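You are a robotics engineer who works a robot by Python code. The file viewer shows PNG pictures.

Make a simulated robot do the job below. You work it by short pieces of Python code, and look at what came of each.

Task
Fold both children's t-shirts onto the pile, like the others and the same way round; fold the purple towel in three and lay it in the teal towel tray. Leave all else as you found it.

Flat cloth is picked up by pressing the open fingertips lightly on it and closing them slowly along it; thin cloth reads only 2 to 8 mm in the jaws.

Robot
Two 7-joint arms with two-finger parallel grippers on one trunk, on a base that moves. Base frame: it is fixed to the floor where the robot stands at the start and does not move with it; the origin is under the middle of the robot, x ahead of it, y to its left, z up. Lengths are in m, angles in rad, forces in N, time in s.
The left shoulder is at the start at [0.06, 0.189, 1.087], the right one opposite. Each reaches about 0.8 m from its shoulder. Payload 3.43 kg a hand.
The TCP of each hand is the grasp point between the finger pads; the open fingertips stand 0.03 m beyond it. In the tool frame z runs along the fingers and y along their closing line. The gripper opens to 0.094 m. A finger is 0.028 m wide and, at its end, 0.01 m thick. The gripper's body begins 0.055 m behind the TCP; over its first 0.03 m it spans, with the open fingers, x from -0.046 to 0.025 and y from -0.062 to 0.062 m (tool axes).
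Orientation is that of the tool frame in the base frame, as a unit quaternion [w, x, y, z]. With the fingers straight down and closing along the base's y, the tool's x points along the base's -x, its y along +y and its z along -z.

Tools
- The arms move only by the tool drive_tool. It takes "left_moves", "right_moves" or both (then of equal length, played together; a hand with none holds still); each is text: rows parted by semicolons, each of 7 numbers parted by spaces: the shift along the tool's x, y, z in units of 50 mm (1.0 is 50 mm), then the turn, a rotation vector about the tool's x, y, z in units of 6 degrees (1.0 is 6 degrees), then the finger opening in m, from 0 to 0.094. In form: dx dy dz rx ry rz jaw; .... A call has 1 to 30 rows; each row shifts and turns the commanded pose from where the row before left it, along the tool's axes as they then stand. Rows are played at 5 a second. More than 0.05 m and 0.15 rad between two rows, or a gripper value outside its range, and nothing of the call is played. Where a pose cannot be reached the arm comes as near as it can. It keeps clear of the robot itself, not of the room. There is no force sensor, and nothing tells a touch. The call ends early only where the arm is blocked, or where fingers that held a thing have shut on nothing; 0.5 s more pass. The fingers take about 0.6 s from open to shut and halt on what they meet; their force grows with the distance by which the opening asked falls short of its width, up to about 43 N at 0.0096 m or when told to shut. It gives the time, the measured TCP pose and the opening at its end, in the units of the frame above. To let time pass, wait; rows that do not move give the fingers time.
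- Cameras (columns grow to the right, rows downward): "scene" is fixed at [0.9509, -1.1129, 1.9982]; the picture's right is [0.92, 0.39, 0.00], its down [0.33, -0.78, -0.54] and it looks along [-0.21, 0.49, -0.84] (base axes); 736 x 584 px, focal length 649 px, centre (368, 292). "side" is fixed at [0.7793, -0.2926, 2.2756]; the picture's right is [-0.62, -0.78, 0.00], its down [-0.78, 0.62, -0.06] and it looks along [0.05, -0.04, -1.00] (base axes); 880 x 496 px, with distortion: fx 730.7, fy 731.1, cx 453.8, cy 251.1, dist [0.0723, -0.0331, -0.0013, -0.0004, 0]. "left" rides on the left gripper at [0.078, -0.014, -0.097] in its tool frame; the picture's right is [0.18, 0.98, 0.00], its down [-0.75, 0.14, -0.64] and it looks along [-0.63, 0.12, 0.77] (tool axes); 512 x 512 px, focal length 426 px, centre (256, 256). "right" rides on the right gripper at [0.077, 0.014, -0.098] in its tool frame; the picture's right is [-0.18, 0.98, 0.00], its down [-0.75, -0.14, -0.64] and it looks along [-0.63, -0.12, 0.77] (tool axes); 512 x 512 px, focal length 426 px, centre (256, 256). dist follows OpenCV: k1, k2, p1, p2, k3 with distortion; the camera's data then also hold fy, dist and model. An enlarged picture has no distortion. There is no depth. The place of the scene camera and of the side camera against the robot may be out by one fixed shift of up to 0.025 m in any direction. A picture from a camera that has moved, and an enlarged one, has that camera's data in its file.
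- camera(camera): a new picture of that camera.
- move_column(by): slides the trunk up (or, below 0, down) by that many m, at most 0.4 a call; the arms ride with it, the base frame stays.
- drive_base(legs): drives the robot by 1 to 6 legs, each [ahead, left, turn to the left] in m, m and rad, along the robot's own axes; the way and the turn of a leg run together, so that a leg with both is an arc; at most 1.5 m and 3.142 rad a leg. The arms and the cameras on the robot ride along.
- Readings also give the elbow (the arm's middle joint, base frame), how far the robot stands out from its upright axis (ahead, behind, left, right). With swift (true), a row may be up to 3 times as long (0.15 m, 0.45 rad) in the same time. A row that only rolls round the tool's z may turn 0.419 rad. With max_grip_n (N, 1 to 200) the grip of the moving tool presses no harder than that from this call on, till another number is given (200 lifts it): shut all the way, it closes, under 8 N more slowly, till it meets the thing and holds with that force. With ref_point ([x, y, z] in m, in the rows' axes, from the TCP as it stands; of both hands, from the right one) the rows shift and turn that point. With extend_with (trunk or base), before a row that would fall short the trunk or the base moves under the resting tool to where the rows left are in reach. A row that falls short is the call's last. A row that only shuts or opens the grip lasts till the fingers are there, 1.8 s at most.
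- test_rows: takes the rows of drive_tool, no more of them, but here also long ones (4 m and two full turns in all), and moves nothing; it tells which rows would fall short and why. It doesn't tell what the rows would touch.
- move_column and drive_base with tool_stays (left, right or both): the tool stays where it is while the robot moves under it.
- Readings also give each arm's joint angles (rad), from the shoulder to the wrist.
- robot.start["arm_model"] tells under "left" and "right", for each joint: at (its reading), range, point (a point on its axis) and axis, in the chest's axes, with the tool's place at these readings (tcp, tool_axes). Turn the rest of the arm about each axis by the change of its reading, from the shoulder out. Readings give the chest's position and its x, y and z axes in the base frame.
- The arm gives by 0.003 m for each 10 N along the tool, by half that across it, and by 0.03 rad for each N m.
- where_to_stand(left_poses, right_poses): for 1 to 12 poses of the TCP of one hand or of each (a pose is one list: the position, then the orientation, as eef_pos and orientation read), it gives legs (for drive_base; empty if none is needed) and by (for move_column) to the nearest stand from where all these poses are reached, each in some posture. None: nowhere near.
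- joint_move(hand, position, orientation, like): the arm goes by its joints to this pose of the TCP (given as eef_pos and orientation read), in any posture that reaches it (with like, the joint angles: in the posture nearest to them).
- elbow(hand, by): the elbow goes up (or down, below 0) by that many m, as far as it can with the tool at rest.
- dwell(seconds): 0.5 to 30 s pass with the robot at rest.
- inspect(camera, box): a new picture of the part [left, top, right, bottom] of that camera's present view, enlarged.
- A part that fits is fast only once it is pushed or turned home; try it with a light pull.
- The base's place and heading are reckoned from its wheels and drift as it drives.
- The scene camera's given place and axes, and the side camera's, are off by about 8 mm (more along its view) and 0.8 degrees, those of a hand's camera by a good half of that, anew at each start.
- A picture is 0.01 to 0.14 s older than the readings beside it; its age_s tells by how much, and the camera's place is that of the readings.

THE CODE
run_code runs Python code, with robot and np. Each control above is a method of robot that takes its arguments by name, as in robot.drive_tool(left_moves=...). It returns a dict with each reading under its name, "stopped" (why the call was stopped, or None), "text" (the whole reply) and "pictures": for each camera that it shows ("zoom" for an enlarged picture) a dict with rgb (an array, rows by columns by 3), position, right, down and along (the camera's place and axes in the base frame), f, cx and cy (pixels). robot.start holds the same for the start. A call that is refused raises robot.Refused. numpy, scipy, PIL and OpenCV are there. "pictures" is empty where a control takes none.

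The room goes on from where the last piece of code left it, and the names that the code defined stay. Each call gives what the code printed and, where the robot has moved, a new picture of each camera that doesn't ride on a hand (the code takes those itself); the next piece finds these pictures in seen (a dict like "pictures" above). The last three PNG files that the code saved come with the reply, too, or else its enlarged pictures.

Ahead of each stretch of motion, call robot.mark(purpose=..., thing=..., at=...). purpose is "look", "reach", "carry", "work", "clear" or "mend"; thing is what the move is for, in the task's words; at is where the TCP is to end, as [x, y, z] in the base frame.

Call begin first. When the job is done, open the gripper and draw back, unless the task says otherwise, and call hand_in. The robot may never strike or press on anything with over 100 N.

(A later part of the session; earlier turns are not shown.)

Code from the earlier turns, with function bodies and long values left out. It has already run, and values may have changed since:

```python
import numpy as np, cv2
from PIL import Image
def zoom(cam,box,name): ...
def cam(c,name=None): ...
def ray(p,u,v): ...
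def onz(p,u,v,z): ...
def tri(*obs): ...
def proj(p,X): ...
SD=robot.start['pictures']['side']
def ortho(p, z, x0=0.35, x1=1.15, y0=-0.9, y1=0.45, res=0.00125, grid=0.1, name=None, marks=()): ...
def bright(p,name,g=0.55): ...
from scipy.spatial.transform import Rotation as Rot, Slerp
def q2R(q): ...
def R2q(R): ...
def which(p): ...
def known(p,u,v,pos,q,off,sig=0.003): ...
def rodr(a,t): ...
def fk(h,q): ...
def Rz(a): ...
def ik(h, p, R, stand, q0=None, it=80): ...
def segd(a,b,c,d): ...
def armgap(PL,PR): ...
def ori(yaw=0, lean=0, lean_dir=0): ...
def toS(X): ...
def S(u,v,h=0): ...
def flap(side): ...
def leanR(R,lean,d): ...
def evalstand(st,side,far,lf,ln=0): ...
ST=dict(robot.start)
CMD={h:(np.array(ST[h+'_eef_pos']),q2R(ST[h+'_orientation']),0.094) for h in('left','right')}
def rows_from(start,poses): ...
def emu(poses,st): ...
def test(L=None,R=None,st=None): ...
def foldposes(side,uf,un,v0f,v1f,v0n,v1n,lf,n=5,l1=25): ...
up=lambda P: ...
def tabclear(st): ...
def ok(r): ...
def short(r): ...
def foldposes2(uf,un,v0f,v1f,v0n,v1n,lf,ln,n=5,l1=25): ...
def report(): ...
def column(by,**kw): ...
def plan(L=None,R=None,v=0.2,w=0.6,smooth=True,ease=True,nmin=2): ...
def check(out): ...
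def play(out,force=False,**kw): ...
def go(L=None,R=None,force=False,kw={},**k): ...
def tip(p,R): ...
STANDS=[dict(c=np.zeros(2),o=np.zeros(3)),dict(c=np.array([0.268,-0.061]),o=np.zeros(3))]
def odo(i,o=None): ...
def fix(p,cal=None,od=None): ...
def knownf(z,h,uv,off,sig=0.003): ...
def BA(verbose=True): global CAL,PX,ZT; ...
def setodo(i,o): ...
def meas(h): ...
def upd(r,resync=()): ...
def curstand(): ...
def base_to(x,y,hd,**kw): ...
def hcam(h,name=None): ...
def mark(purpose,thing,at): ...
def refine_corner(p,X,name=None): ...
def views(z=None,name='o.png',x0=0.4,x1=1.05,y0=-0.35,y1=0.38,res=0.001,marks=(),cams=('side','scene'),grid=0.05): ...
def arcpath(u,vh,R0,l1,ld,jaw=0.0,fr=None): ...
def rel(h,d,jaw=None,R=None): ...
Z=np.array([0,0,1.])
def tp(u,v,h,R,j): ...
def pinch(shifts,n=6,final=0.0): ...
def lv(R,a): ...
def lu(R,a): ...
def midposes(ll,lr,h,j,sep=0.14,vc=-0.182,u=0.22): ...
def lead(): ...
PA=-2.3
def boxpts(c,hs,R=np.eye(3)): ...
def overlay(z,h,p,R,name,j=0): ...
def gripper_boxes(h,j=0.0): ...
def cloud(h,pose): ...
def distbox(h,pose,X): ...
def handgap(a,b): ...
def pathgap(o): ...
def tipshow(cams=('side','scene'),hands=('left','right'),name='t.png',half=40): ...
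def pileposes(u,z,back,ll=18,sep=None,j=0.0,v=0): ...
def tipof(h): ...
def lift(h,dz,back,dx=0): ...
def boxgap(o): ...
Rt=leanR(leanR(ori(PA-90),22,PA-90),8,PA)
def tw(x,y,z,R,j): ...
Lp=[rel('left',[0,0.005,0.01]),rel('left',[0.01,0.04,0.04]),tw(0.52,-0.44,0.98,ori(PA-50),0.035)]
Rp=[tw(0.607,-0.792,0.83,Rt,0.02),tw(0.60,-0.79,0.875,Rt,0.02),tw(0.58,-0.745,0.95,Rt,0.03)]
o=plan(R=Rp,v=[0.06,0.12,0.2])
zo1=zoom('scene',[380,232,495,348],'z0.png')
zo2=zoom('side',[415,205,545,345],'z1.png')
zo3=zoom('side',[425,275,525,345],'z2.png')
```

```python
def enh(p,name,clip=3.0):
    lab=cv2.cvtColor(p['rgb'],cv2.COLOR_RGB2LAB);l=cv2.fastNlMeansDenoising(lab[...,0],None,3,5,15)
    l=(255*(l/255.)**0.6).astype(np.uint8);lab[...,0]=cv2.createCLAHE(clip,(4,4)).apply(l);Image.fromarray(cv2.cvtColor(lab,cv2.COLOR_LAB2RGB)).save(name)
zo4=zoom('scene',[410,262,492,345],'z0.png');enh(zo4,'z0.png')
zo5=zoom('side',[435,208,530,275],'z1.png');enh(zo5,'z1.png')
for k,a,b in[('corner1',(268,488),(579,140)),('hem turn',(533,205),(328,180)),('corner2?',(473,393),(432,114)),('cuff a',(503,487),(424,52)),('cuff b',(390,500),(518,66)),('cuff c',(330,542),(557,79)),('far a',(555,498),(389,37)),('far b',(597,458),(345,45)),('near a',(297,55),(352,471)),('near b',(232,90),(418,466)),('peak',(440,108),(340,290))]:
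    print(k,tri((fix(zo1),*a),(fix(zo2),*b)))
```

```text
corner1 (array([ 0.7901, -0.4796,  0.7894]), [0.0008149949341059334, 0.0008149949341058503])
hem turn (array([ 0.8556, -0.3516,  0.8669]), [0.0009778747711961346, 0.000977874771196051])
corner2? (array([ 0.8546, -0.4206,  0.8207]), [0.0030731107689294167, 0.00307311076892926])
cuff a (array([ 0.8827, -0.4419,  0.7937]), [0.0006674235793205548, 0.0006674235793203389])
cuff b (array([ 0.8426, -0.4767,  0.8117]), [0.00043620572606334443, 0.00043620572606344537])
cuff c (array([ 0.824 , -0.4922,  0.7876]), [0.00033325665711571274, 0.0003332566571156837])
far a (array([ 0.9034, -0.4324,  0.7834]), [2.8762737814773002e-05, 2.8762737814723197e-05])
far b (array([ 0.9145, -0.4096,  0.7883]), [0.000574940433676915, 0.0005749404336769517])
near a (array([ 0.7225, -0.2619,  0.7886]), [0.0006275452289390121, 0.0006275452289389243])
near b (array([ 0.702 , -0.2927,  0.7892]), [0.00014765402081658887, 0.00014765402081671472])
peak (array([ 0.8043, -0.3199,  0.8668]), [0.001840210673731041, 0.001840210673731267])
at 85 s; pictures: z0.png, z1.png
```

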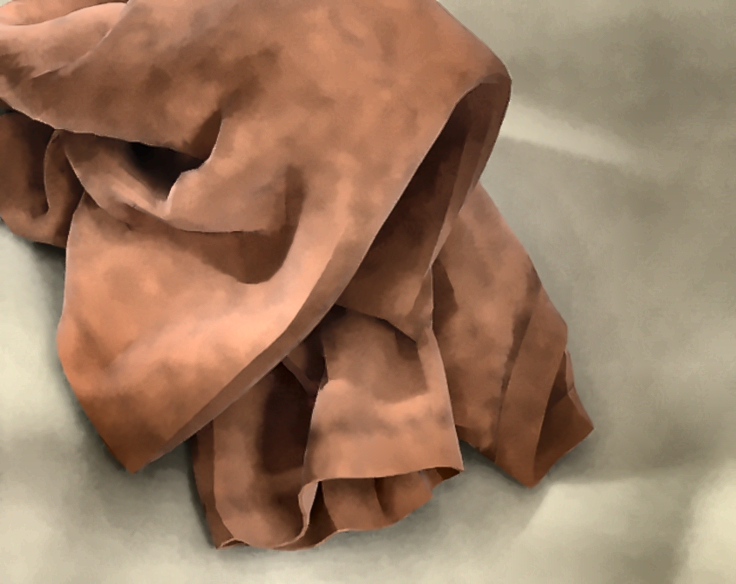

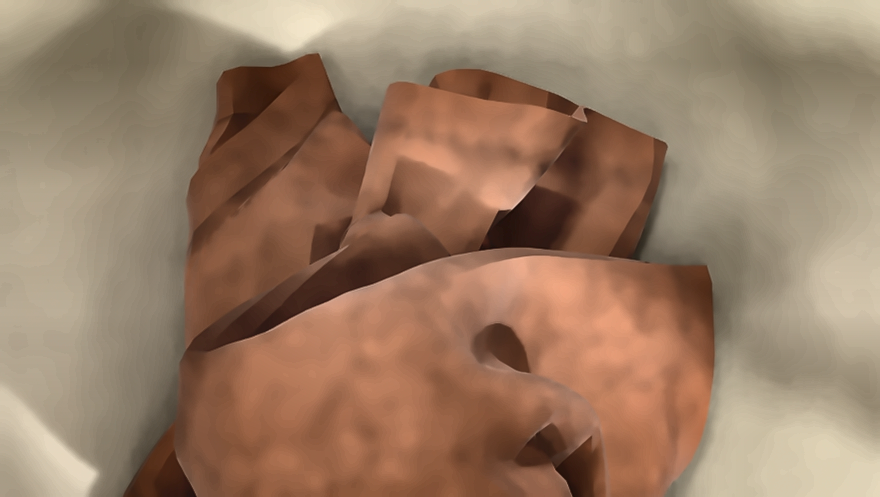

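```python
mark('reach','orange t-shirt',[0.786,-0.475,0.81])
r=base_to(0.26,-0.34,-20);report();print(tabclear(curstand()))
c=curstand()
def rf(x,y,z): return Rz(c[2])@np.array([x,y,0])+[c[0],c[1],z]
Rg1=ori(5)
Lp=[tw(0.68,-0.47,0.91,ori(-50),0.045),tw(0.784,-0.472,0.85,Rg1,0.05)]
for yaw,ln,fw,tgt in[(-90,22,8,(0.36,-0.27,0.97)),(-70,18,15,(0.34,-0.25,0.97)),(-50,15,20,(0.34,-0.25,0.97)),(-90,25,15,(0.36,-0.25,0.97))]:
    Rr=leanR(leanR(ori(-20+yaw),ln,-110),fw,-20);p=rf(*tgt)
    Rp=[(0.35*CMD['right'][0]+0.65*tip(p,Rr),Slerp([0,1],Rot.from_matrix([CMD['right'][1],Rr]))(0.65).as_matrix(),0.03),(tip(p,Rr),Rr,0.03)]
    o=plan(Lp,Rp,v=0.2);print(p,pathgap(o),boxgap(o),short(check(o)))
```

```text
t 87.2 stopped None base [0.264, -0.3311, -0.357] chest z 1.1497
left [ 0.5886 -0.5003  0.9217] err mm [0. 0. 0.] ang 0.0 jaw 0.035 q [-0.672, 0.243, 0.764, 1.868, 0.157, -0.171, -0.915]
right [ 0.7055 -0.6612  0.9786] err mm [0. 0. 0.] ang 0.0 jaw 0.0286 q [-0.234, 0.846, -0.19, 1.819, 2.47, -0.648, -0.969]
(np.float64(0.059040073246623435), np.float64(0.16759321638669888))
[ 0.5069 -0.7089  0.97  ] 0.028 0.111 l 5, 6, 7, 8, 9, 13, 14, 15, 16, 17 joint 7 at its end (1 is at the shoulder
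[ 0.495  -0.6833  0.97  ] 0.017 0.144 l 5, 6, 7, 8, 9, 13, 14, 15, 16, 17 joint 7 at its end (1 is at the shoulder
[ 0.495  -0.6833  0.97  ] 0.013 0.135 l 5, 6, 7, 8, 9, 13, 14, 15, 16, 17 joint 7 at its end (1 is at the shoulder
[ 0.5138 -0.6901  0.97  ] 0.017 0.131 l 5, 6, 7, 8, 9, 13, 14, 15, 16, 17 joint 7 at its end (1 is at the shoulder
at 87 s; pictures: scene, side
```

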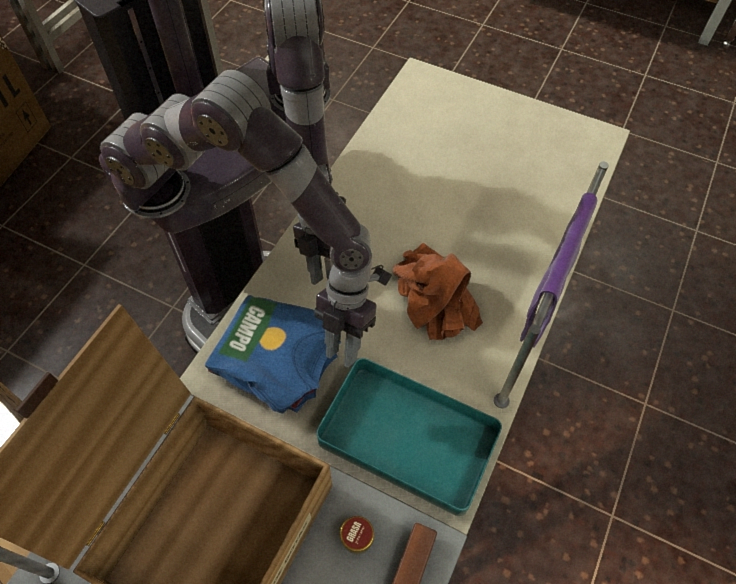

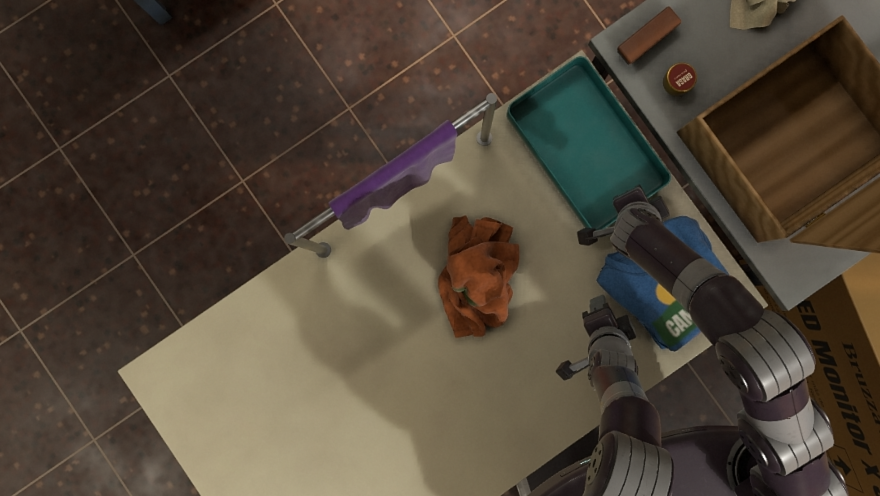

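```python
def fkw(h,q,st=None):
    st=st or curstand();x,R,P,A=fk(h,np.array(q,float));B=Rz(st[2]);return B@x+[st[0],st[1],st[3]],B@R
def jpath(h,target,n=8,q0=None,bump=0.0):
    st=curstand();qa=np.array(ST[h+'_joint angles']);seed=np.array(q0) if q0 is not None else np.array([qa[0],0.6,0.3,1.6,0,0.5,0.0])
    qb,e,_=ik(h,target[0],target[1],st,seed,200)
    if e>0.002: print('ik err',e)
    pa,Ra=fkw(h,qa);dp=CMD[h][0]-pa;dR=Rot.from_matrix(CMD[h][1]@Ra.T).as_rotvec();out=[]
    for f in np.linspace(0,1,n+1)[1:]:
        p,R=fkw(h,qa+(qb-qa)*f);out.append((p+dp*(1-f)+bump*np.sin(np.pi*f)*Z,Rot.from_rotvec(dR*(1-f)).as_matrix()@R,CMD[h][2]+(target[2]-CMD[h][2])*f))
    out[-1]=target;return out,qb
Lt=tw(0.784,-0.472,0.85,Rg1,0.05);Rr=ori(-20,10,-20);Rtg=tw(*rf(0.33,-0.25,0.98),Rr,0.04)
Lp,ql=jpath('left',Lt,bump=0.02);Rp,qr=jpath('right',Rtg);print(ql,qr)
for a,b in zip(Lp,Rp):print(a[0],b[0],round(handgap(a,b),3))
o=plan(Lp,Rp,v=0.2,w=0.7);print(len(o['left']),pathgap(o),boxgap(o),short(check(o)))
print(short(test(None,o['right'][::2]+[Rtg,tw(*rf(0.52,-0.22,0.9),ori(-20),0.04)])))
```

```text
[-0.2871  1.0006  0.1977  1.2065  0.0001  0.7382  0.7221] [ 0.2601 -0.033   0.45    2.2781  0.1572  0.2825 -0.4062]
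[ 0.6117 -0.5086  0.9237] [ 0.7065 -0.6986  1.0008] 0.079
[ 0.636  -0.5138  0.9246] [ 0.7028 -0.7208  1.0193] 0.06
[ 0.6611 -0.5156  0.9234] [ 0.6917 -0.7294  1.0317] 0.055
[ 0.6866 -0.514   0.9195] [ 0.6712 -0.7271  1.0366] 0.067
[ 0.7122 -0.5087  0.9127] [ 0.6396 -0.7172  1.0347] 0.12
[ 0.7372 -0.4999  0.9033] [ 0.5965 -0.7035  1.0276] 0.155
[ 0.7613 -0.4876  0.892 ] [ 0.5427 -0.6895  1.0182] 0.181
[ 0.784 -0.472  0.88 ] [ 0.4807 -0.6781  1.0095] 0.224
15 0.054 0.085 OK
OK
at 87 s; pictures: scene, side
```

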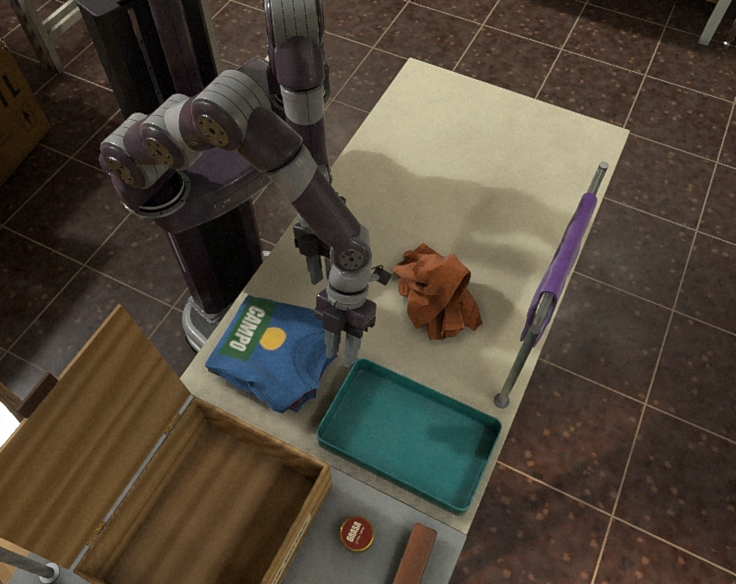

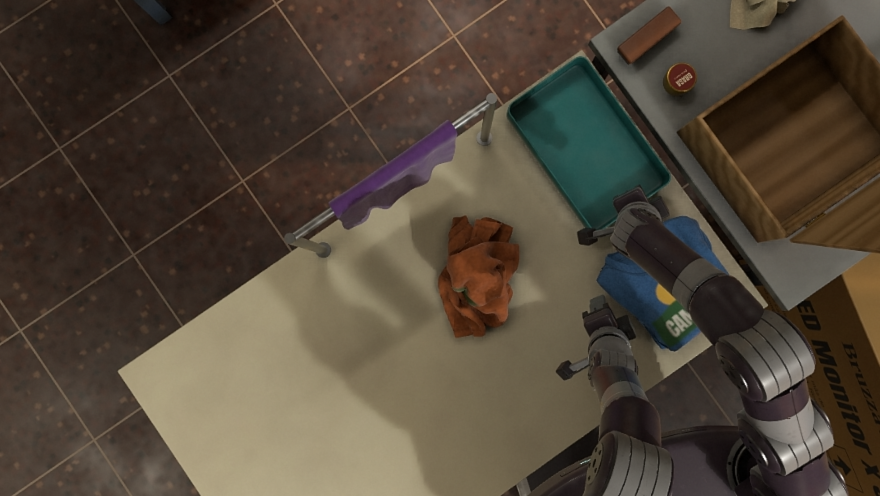

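```python
if play(o):
    report();L3=hcam('left','l.png');T=tipshow(hands=('left',))
    print(proj(fix(L3),[0.790,-0.4796,0.7894]))
```

```text
t 90.6 stopped None base [0.264, -0.331, -0.357] chest z 1.1485
left [ 0.7845 -0.4721  0.8795] err mm [ 0.5 -0.1 -0.5] ang 0.4 jaw 0.0502 q [-0.286, 1.171, -0.188, 1.457, -0.003, 0.705, 0.728]
right [ 0.4802 -0.6786  1.0095] err mm [-0.4 -0.5 -0. ] ang 0.4 jaw 0.0406 q [0.264, 0.051, 0.283, 2.395, 0.204, 0.246, -0.461]
{('left', 'side'): np.float64(0.307), ('left', 'scene'): np.float64(0.277)} mm/px
[232.1091 126.8866]
at 91 s; pictures: scene, side, l.png, t.png
```

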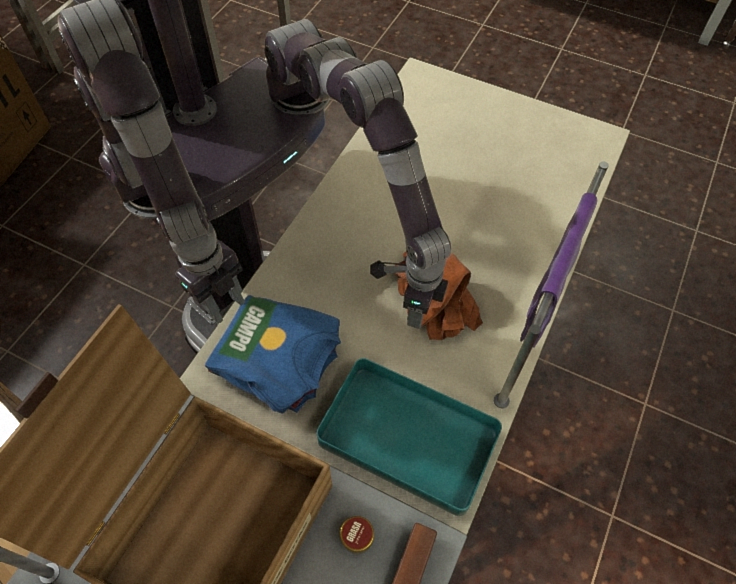

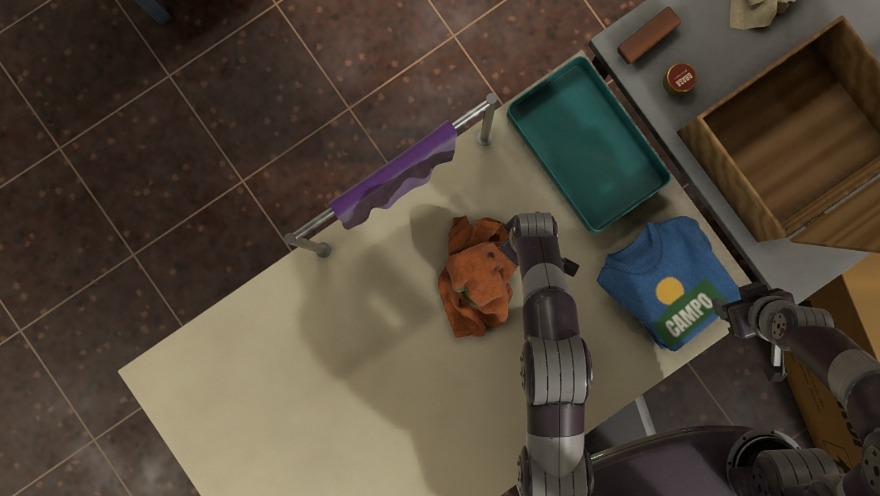

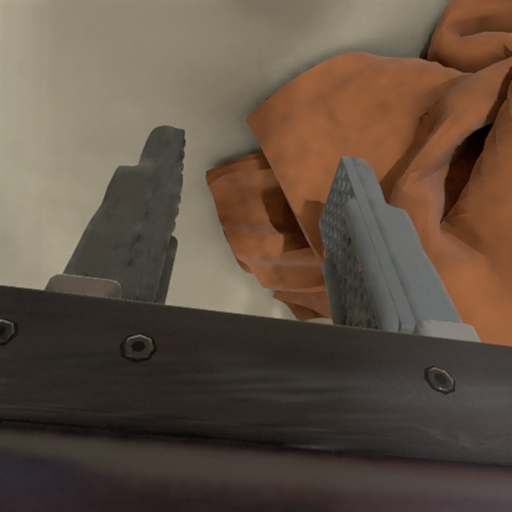

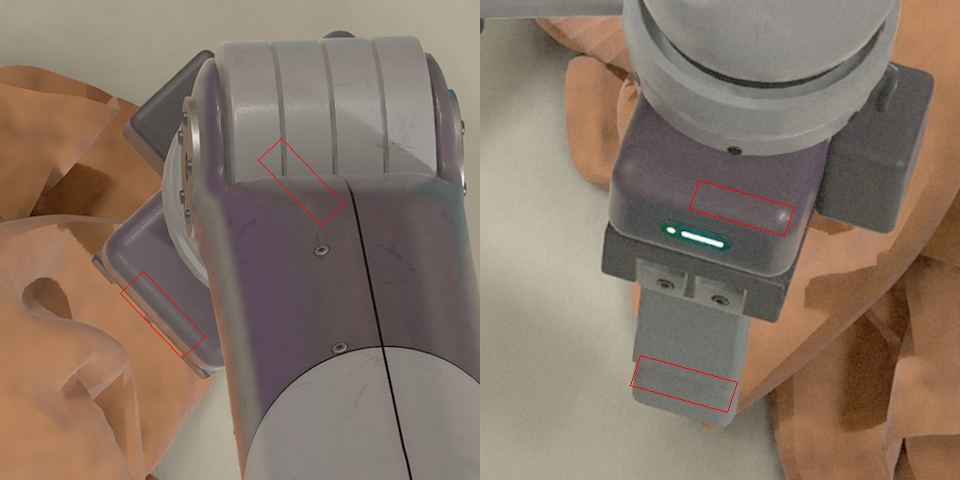

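```python
def nudge_odo(d):
    i=len(STANDS)-1;setodo(i,STANDS[i]['o']+np.array([d[0],d[1],0]))
e=np.array([0.790,-0.4796,0.7894])-onz(fix(L3),246,120,0.7894);print(e);nudge_odo(e*0.9)
print([onz(fix(L3),*uv,0.788) for uv in[(207,172),(262,150)]])
Lg=tw(0.784,-0.473,ZT+0.0005,Rg1,0.05)
go([(Lg[0]+0.025*Z,*Lg[1:]),Lg],v=[0.1,0.045]);report()
d=CMD['left'][1][:,1]*np.sign(CMD['left'][1][1,1])
pinch({'left':0.02*d});report();L3=hcam('left','l.png')
```

```text
[ 0.0049 -0.0053  0.    ]
[array([ 0.8211, -0.4909,  0.788 ]), array([ 0.8024, -0.4677,  0.788 ])]
t 92.1 stopped None base [0.264, -0.331, -0.357] chest z 1.1488
left [ 0.7841 -0.4733  0.8157] err mm [ 0.1 -0.3  4.5] ang 0.5 jaw 0.0504 q [-0.288, 1.295, -0.141, 1.386, -0.014, 0.606, 0.737]
right [ 0.4846 -0.6833  1.0096] err mm [-0.4 -0.4  0.1] ang 0.4 jaw 0.0406 q [0.262, 0.058, 0.281, 2.391, 0.199, 0.246, -0.452]
t 94.0 stopped None base [0.264, -0.3311, -0.357] chest z 1.1486
left [ 0.7835 -0.4553  0.8162] err mm [ 1.3 -2.2  5. ] ang 0.3 jaw 0.0031 q [-0.255, 1.255, -0.119, 1.452, 0.0, 0.55, 0.693]
right [ 0.4845 -0.6838  1.0097] err mm [-0.5 -0.9  0.2] ang 0.4 jaw 0.0406 q [0.262, 0.056, 0.279, 2.391, 0.199, 0.248, -0.452]
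at 94 s; pictures: scene, side, l.png
```

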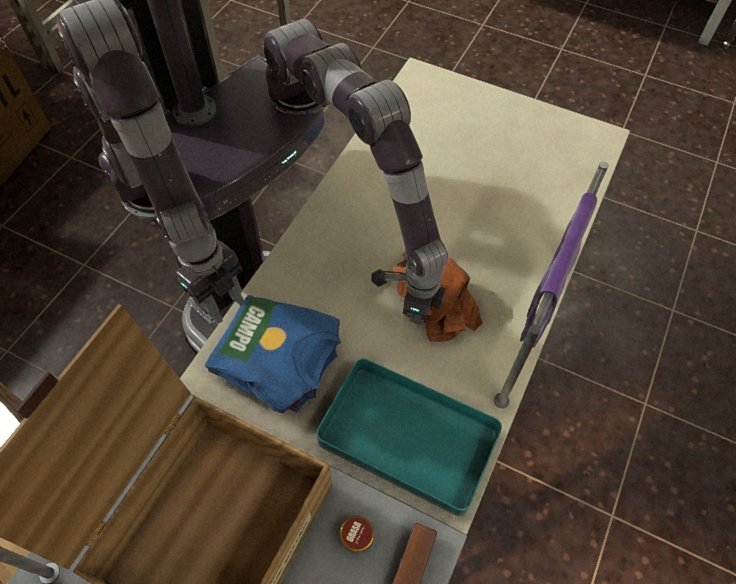

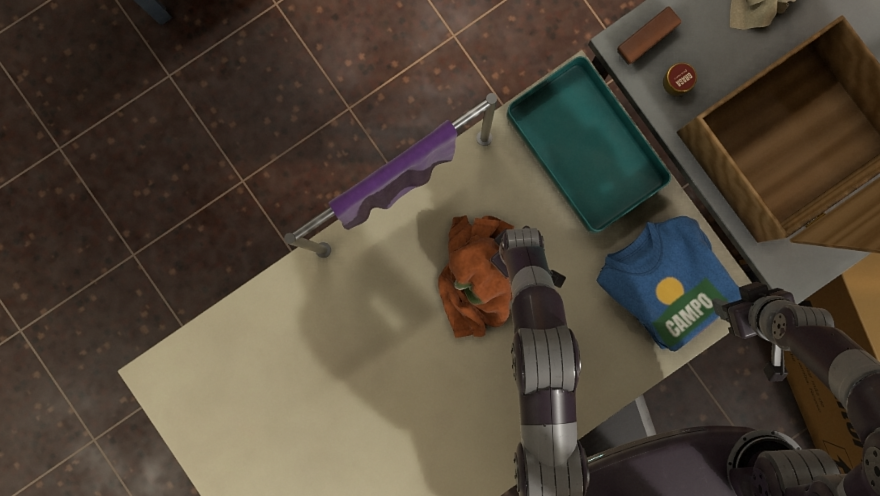

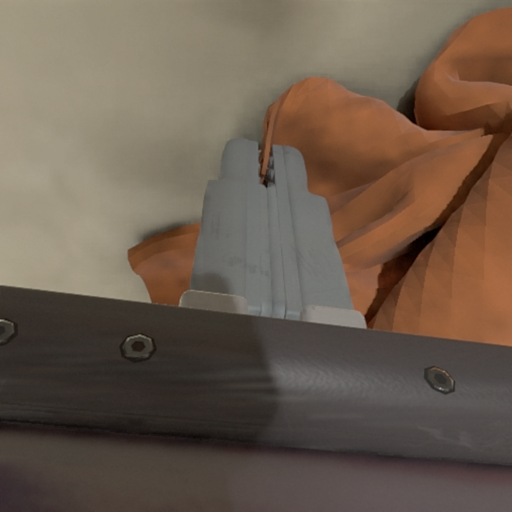

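```python
Lp=[tw(0.78,-0.44,0.90,ori(-15,8,-20),0),tw(0.76,-0.35,1.03,ori(-50,16,-20),0),tw(0.735,-0.22,1.12,ori(-85,24,-10),0)]
o=plan(Lp,v=0.16);print(pathgap(o))
mark('work','orange t-shirt',Lp[-1][0])
if play(o):
    report();z=zoom('scene',[350,110,550,350],'z0.png');bright(z,'z0.png',0.6);zs1=z;z=zoom('side',[340,200,560,400],'z1.png');bright(z,'z1.png',0.6);zs2=z;L3=hcam('left','l.png')
```

```text
0.24
t 97.9 stopped None base [0.264, -0.331, -0.357] chest z 1.1485
left [ 0.7229 -0.218   1.1474] err mm [-0.1 -0.1 -0. ] ang 0.2 jaw 0.0031 q [0.258, 0.031, -0.168, 2.347, 0.065, 0.515, -1.443]
right [ 0.4852 -0.6827  1.0099] err mm [0.2 0.1 0.4] ang 0.3 jaw 0.0406 q [0.262, 0.056, 0.279, 2.391, 0.199, 0.248, -0.452]
at 99 s; pictures: scene, side, z0.png, z1.png, l.png
```

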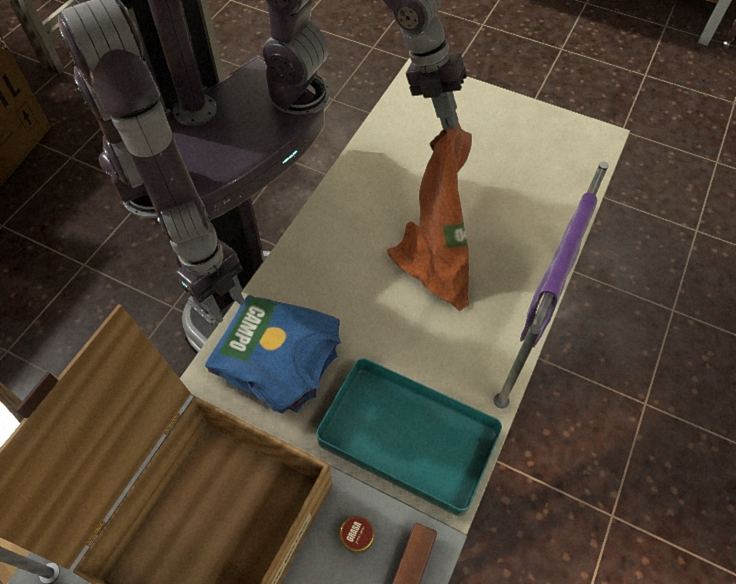

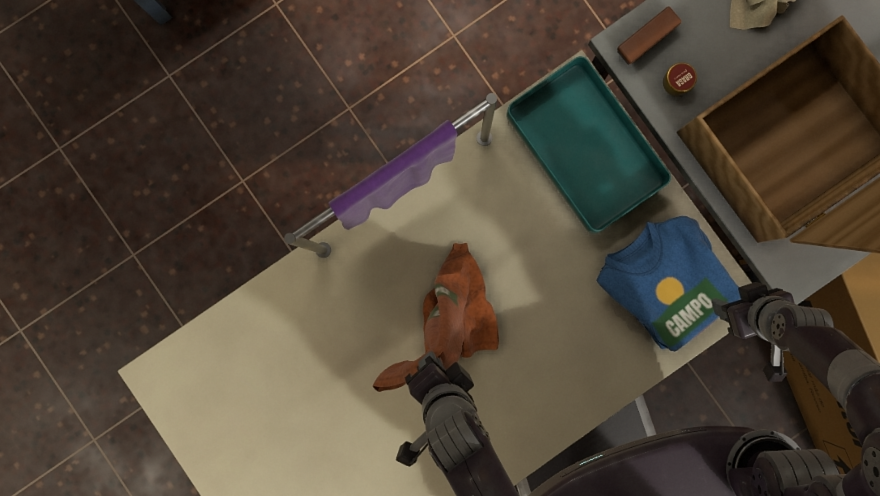

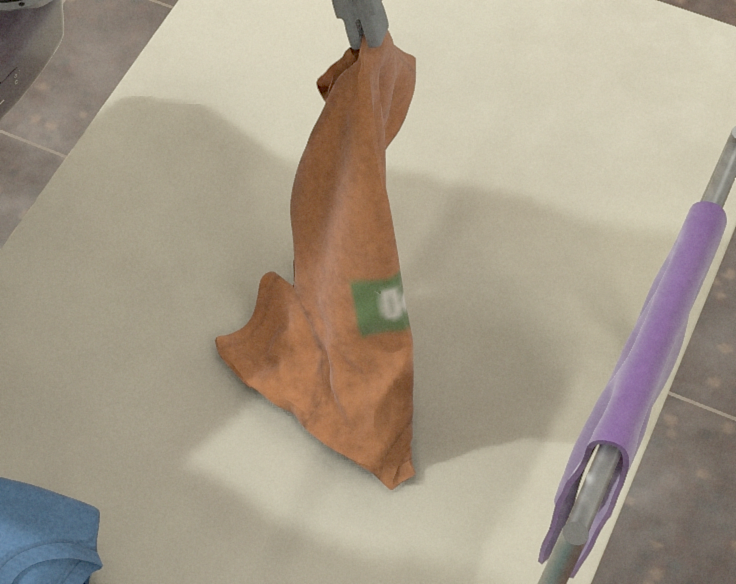

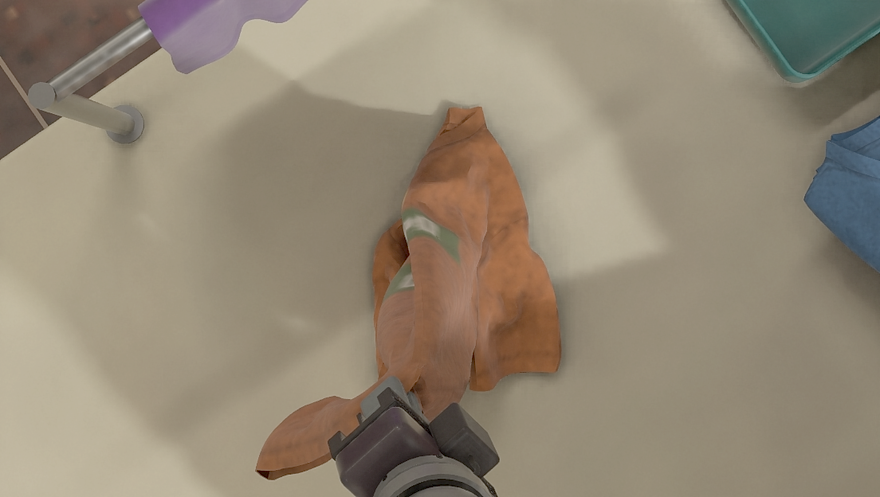

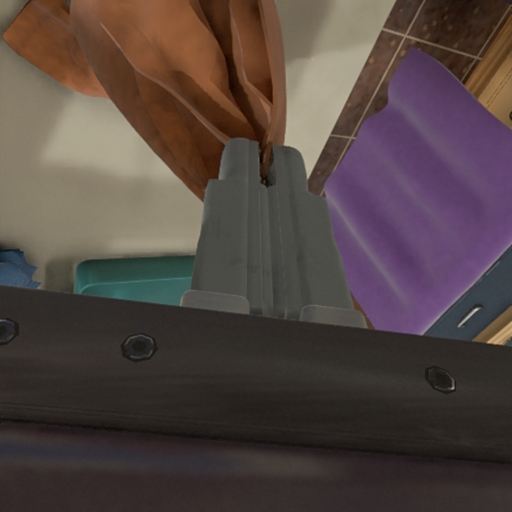

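```python
z=zoom('scene',[405,105,495,195],'z0.png');enh(z,'z0.png',2);zs3=z
z=zoom('side',[360,335,460,410],'z1.png');enh(z,'z1.png',2);zs4=z
for k,a,b in[('c?',(318,83),(257,470)),('c?',(415,60),(257,470)),('c?',(415,60),(335,397)),('cuff a',(217,340),(559,372)),('cuff b',(272,273),(480,390)),('collar',(392,488),(482,107)),('print',(352,281),(460,262))]:
    print(k,tri((fix(zs1),*a),(fix(zs2),*b)))
for z_ in(0.8,0.85,0.9,0.95,1.0,1.05):X=onz(fix(zs2),257,470,z_);print(z_,X,proj(fix(zs1),X))
R3=hcam('right','r.png')
```

```text
c? (array([ 0.7084, -0.1134,  0.958 ]), [0.03953603000105049, 0.039536030001050444])
c? (array([ 0.7494, -0.1086,  1.0024]), [0.0019054023159045205, 0.0019054023159045844])
c? (array([ 0.7609, -0.1885,  1.0793]), [0.005975180963163132, 0.005975180963163334])
cuff a (array([ 0.6528, -0.3136,  0.7898]), [0.0014462171581355269, 0.001446217158135591])
cuff b (array([ 0.6839, -0.2569,  0.8408]), [0.000614443132216912, 0.0006144431322166232])
collar (array([ 0.8578, -0.3991,  0.7864]), [0.00033297022781697224, 0.0003329702278170836])
print (array([ 0.7715, -0.3069,  0.9322]), [6.076529907350579e-06, 6.076529907523514e-06])
0.8 [ 0.7417 -0.0769  0.8   ] [388.3903 185.7761]
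0.85 [ 0.7432 -0.0848  0.85  ] [393.3882 157.4369]
0.9 [ 0.7446 -0.0928  0.9   ] [398.6995 127.3207]
0.95 [ 0.746  -0.1007  0.95  ] [404.3545  95.2551]
1.0 [ 0.7475 -0.1086  1.    ] [410.3879  61.0443]
1.05 [ 0.7489 -0.1166  1.05  ] [416.8389  24.4658]
at 99 s; pictures: z0.png, z1.png, r.png
```

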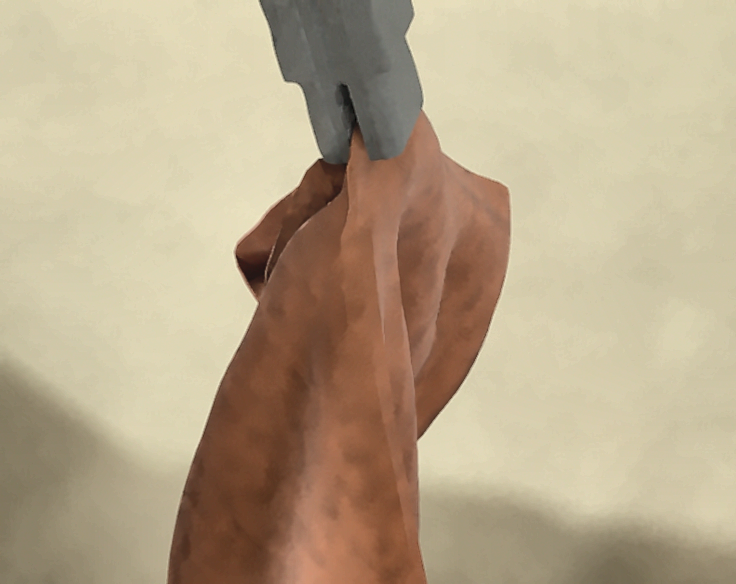

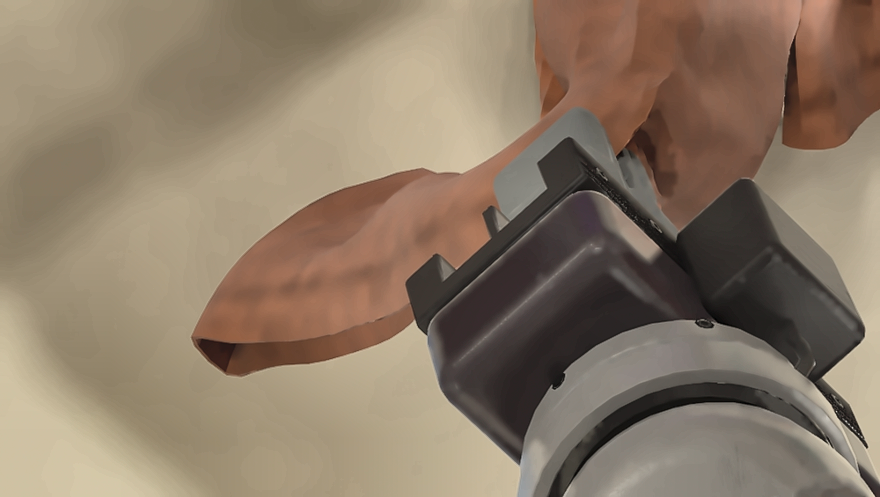

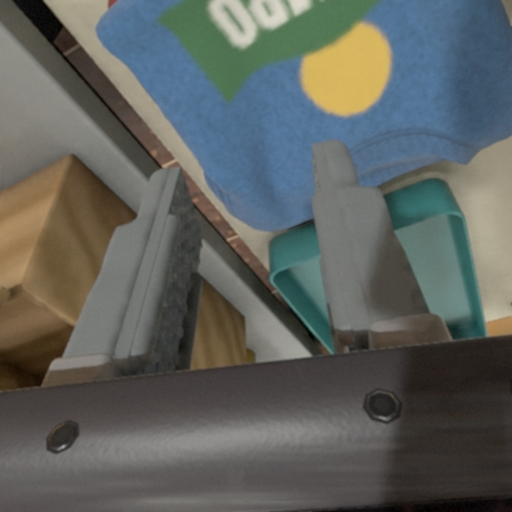

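```python
F=np.array([0.7494,-0.1086,1.0024]);G=tipof('left')
for z_ in(0.85,0.88,0.91,0.94,0.97,1.0,1.03,1.06):
    X=onz(fix(zs3),236,250,z_);print(z_,X,'to fold',round(np.linalg.norm(X-F),3),'to grip',round(np.linalg.norm(X-G),3),'side',proj(fix(SD),X),'left',proj(fix(L3),X))
z=zoom('left',[0,0,330,220],'z0.png');enh(z,'z0.png',2)
z=zoom('side',[350,300,520,470],'z1.png');bright(z,'z1.png',0.5)
```

```text
0.85 [ 0.6413 -0.0188  0.85  ] to fold 0.207 to grip 0.35 side [382.0263 453.7318] left [-150.8413 -883.0231]
0.88 [ 0.6494 -0.0479  0.88  ] to fold 0.169 to grip 0.307 side [390.0674 443.6295] left [-103.7067 -709.7622]
0.91 [ 0.6576 -0.077   0.91  ] to fold 0.134 to grip 0.266 side [398.437  433.1178] left [ -60.1503 -549.6545]
0.94 [ 0.6657 -0.1061  0.94  ] to fold 0.104 to grip 0.224 side [407.1567 422.1703] left [ -19.7796 -401.2569]
0.97 [ 0.6738 -0.1352  0.97  ] to fold 0.086 to grip 0.183 side [416.2499 410.7579] left [  17.7426 -263.33  ]
1.0 [ 0.6819 -0.1643  1.    ] to fold 0.088 to grip 0.143 side [425.7426 398.849 ] left [  52.7075 -134.8033]
1.03 [ 0.6901 -0.1935  1.03  ] to fold 0.107 to grip 0.104 side [435.6633 386.4087] left [ 85.3679 -14.7477]
1.06 [ 0.6982 -0.2226  1.06  ] to fold 0.138 to grip 0.07 side [446.0434 373.3984] left [115.9445  97.6477]
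at 99 s; pictures: z0.png, z1.png
```

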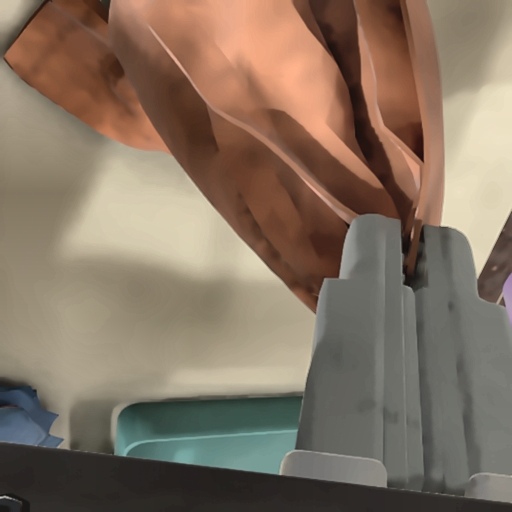

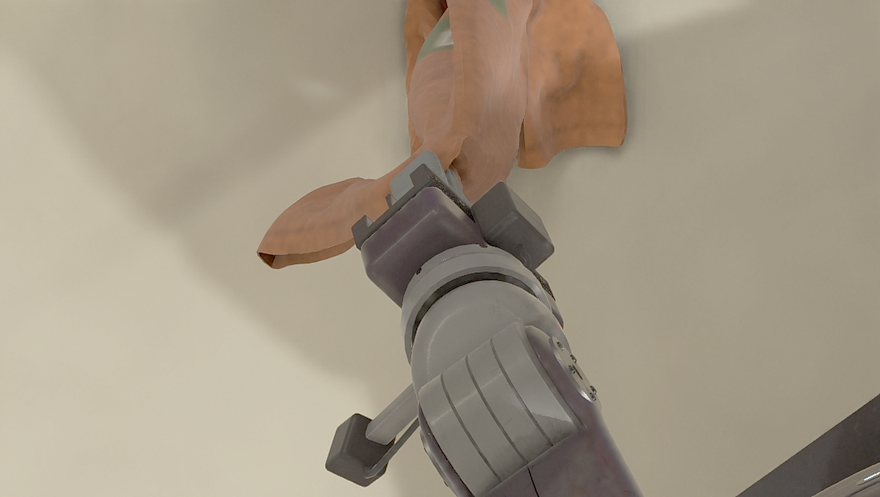

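```python
Rg2=ori(102)
Rt_=tw(0.657,-0.313,0.85,Rg2,0.05)
Rp,qr=jpath('right',Rt_,q0=[-0.6,0.9,0,1.6,0,0.5,-1.5],bump=0.02);print(qr)
o=plan(R=Rp,v=0.22,w=0.7);print(len(o['right']),pathgap(o),boxgap(o),[np.round(p[0],2) for p in Rp])
mark('reach','orange t-shirt',[0.657,-0.313,0.81])
if boxgap(o)>0.03 and play(o):
    report();R3=hcam('right','r.png');print(proj(fix(R3),[0.6528,-0.3136,0.7898]));T=tipshow(hands=('right',))
```

```text
[-0.8517  0.9786  0.0202  1.5775  0.0025  0.5658 -1.2786]
17 0.045 0.108 [array([ 0.53, -0.66,  1.01]), array([ 0.57, -0.63,  1.01]), array([ 0.61, -0.59,  1.  ]), array([ 0.64, -0.55,  0.98]), array([ 0.66, -0.49,  0.96]), array([ 0.67, -0.44,  0.94]), array([ 0.67, -0.37,  0.91]), array([ 0.66, -0.31,  0.88])]
t 103.6 stopped None base [0.264, -0.331, -0.357] chest z 1.1485
left [ 0.7239 -0.2168  1.147 ] err mm [ 0.9  1.1 -0.4] ang 0.3 jaw 0.0031 q [0.258, 0.031, -0.168, 2.349, 0.065, 0.515, -1.442]
right [ 0.657  -0.313   0.8795] err mm [ 0.   0.  -0.5] ang 0.4 jaw 0.0494 q [-0.859, 0.881, 0.204, 1.477, -0.009, 0.579, -1.257]
[264.825  119.0541]
{('right', 'side'): np.float64(0.306), ('right', 'scene'): np.float64(0.3)} mm/px
at 104 s; pictures: scene, side, r.png, t.png
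```

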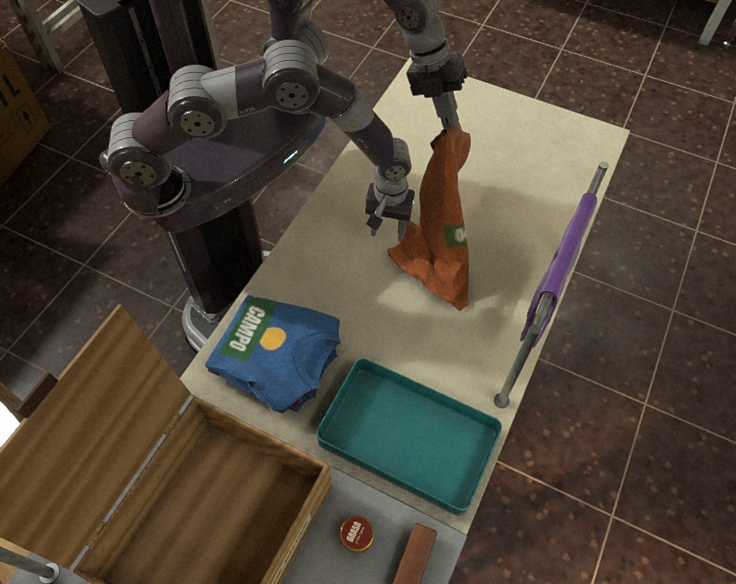

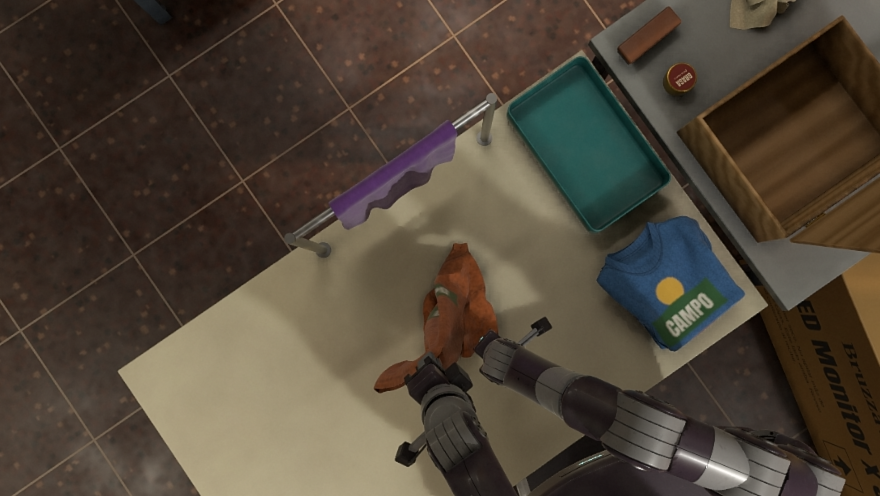

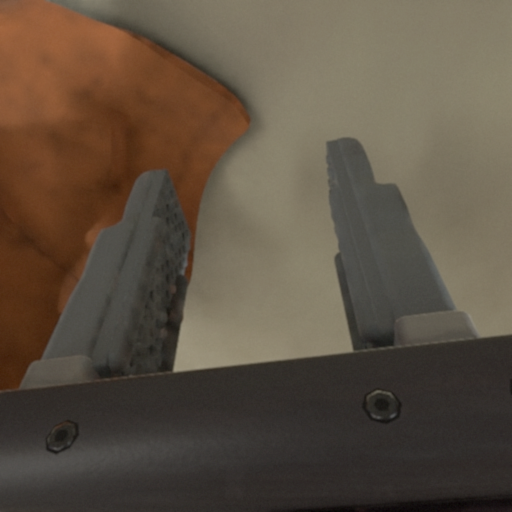

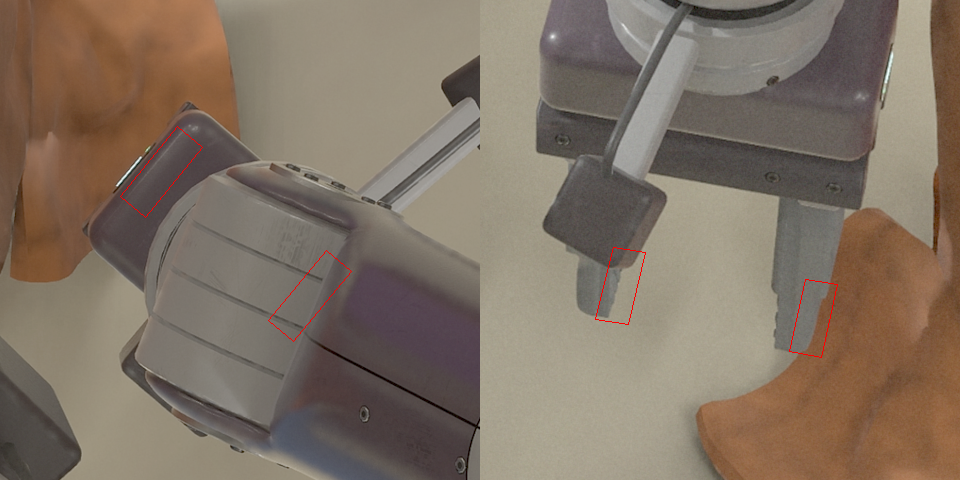

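```python
cn=onz(fix(R3),250,121,0.789);print(cn,[onz(fix(R3),*uv,0.789) for uv in[(140,38),(207,180)]])
d=np.array([np.cos(np.radians(12)),np.sin(np.radians(12)),0])
t_=cn+0.007*d;Rg=tw(t_[0],t_[1],ZT+0.0015,Rg2,0.05)
go(R=[(Rg[0]+0.025*Z,*Rg[1:]),Rg],v=[0.1,0.045]);report()
pinch({'right':0.02*d});report();R3=hcam('right','r.png')
```

```text
[ 0.6594 -0.3123  0.789 ] [array([ 0.7037, -0.3456,  0.789 ]), array([ 0.6805, -0.2817,  0.789 ])]
t 105.1 stopped None base [0.264, -0.331, -0.357] chest z 1.1487
left [ 0.723  -0.217   1.1471] err mm [-0.   0.9 -0.3] ang 0.3 jaw 0.0031 q [0.258, 0.031, -0.166, 2.349, 0.066, 0.513, -1.443]
right [ 0.6668 -0.3116  0.8146] err mm [ 0.5 -0.8  2.4] ang 0.5 jaw 0.0494 q [-0.852, 1.063, 0.22, 1.339, -0.01, 0.515, -1.26]
t 107.6 stopped None base [0.264, -0.331, -0.357] chest z 1.1486
left [ 0.7233 -0.2169  1.147 ] err mm [ 0.3  1.  -0.4] ang 0.3 jaw 0.0031 q [0.258, 0.031, -0.168, 2.349, 0.065, 0.515, -1.442]
right [ 0.6866 -0.307   0.8148] err mm [ 0.7 -0.4  2.6] ang 0.3 jaw 0.0026 q [-0.84, 1.126, 0.178, 1.244, -0.005, 0.592, -1.281]
at 108 s; pictures: scene, side, r.png
```

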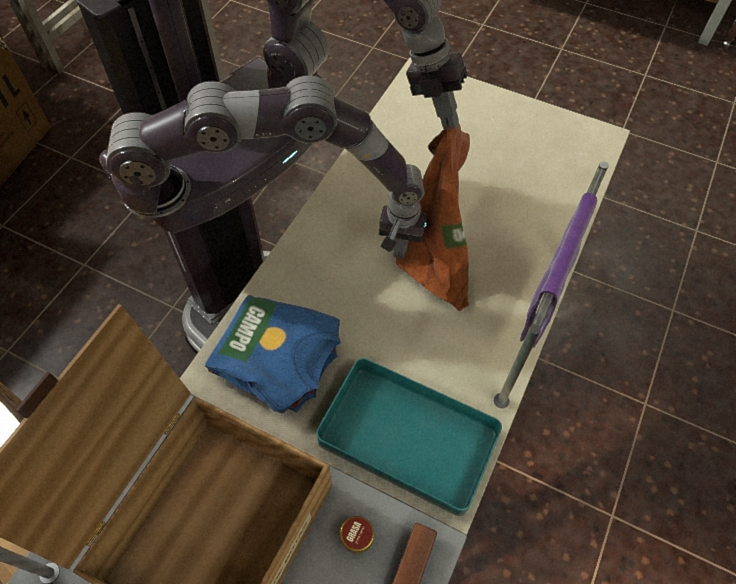

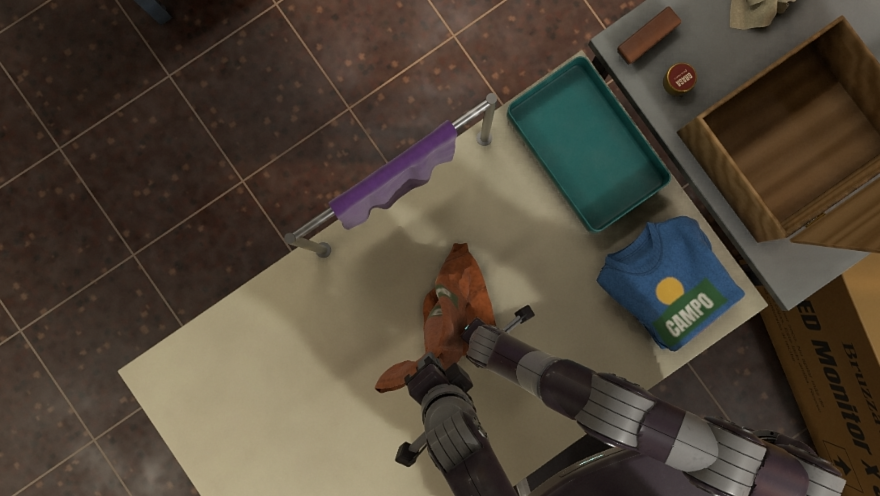

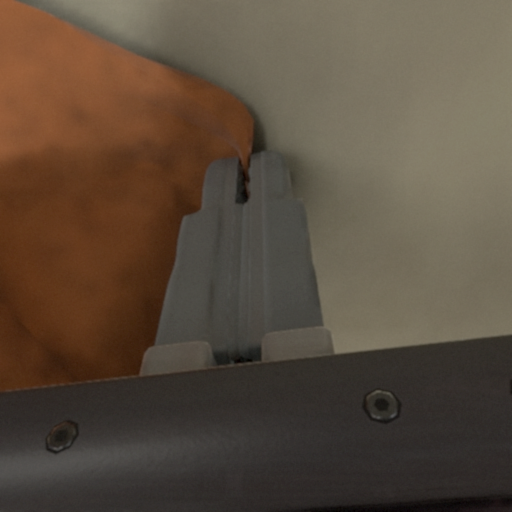

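```python
Lp=[tw(0.735,-0.18,1.12,ori(-87,27,-10),0),tw(0.73,-0.105,1.14,ori(-90,34,-6),0),tw(0.725,-0.07,1.215,ori(-93,42,-4),0)]
Rp=[tw(0.70,-0.35,0.92,ori(98,12,0),0),tw(0.71,-0.395,1.10,ori(92,30,0),0),tw(0.71,-0.37,1.30,ori(87,48,-4),0)]
o=plan(Lp,Rp,v=0.16)
def seps(o): return np.round([np.linalg.norm((a[0]+0.03*a[1][:,2])-(b[0]+0.03*b[1][:,2])) for a,b in zip(o['left'],o['right'])],3)
print(pathgap(o),seps(o))
mark('work','orange t-shirt',Rp[-1][0])
if play(o):
    report();z=zoom('scene',[330,0,580,330],'z0.png');bright(z,'z0.png',0.6);zs1=z;z=zoom('side',[300,200,560,460],'z1.png');bright(z,'z1.png',0.6);zs2=z
```

```text
0.059 [0.339 0.317 0.297 0.28  0.266 0.259 0.259 0.266 0.276 0.286 0.293 0.298 0.303 0.309 0.312 0.314 0.313 0.312]
t 112.2 stopped None base [0.264, -0.331, -0.357] chest z 1.1486
left [ 0.7053 -0.068   1.2363] err mm [ 0.3  0.6 -1. ] ang 0.5 jaw 0.0031 q [0.932, -0.148, -0.187, 2.318, 0.705, 0.668, -2.665]
right [ 0.687  -0.3686  1.3203] err mm [-0.7 -0.2  0.2] ang 0.3 jaw 0.0026 q [-0.918, 0.051, 0.037, 1.628, -0.654, 0.819, -0.642]
at 113 s; pictures: scene, side, z0.png, z1.png
```

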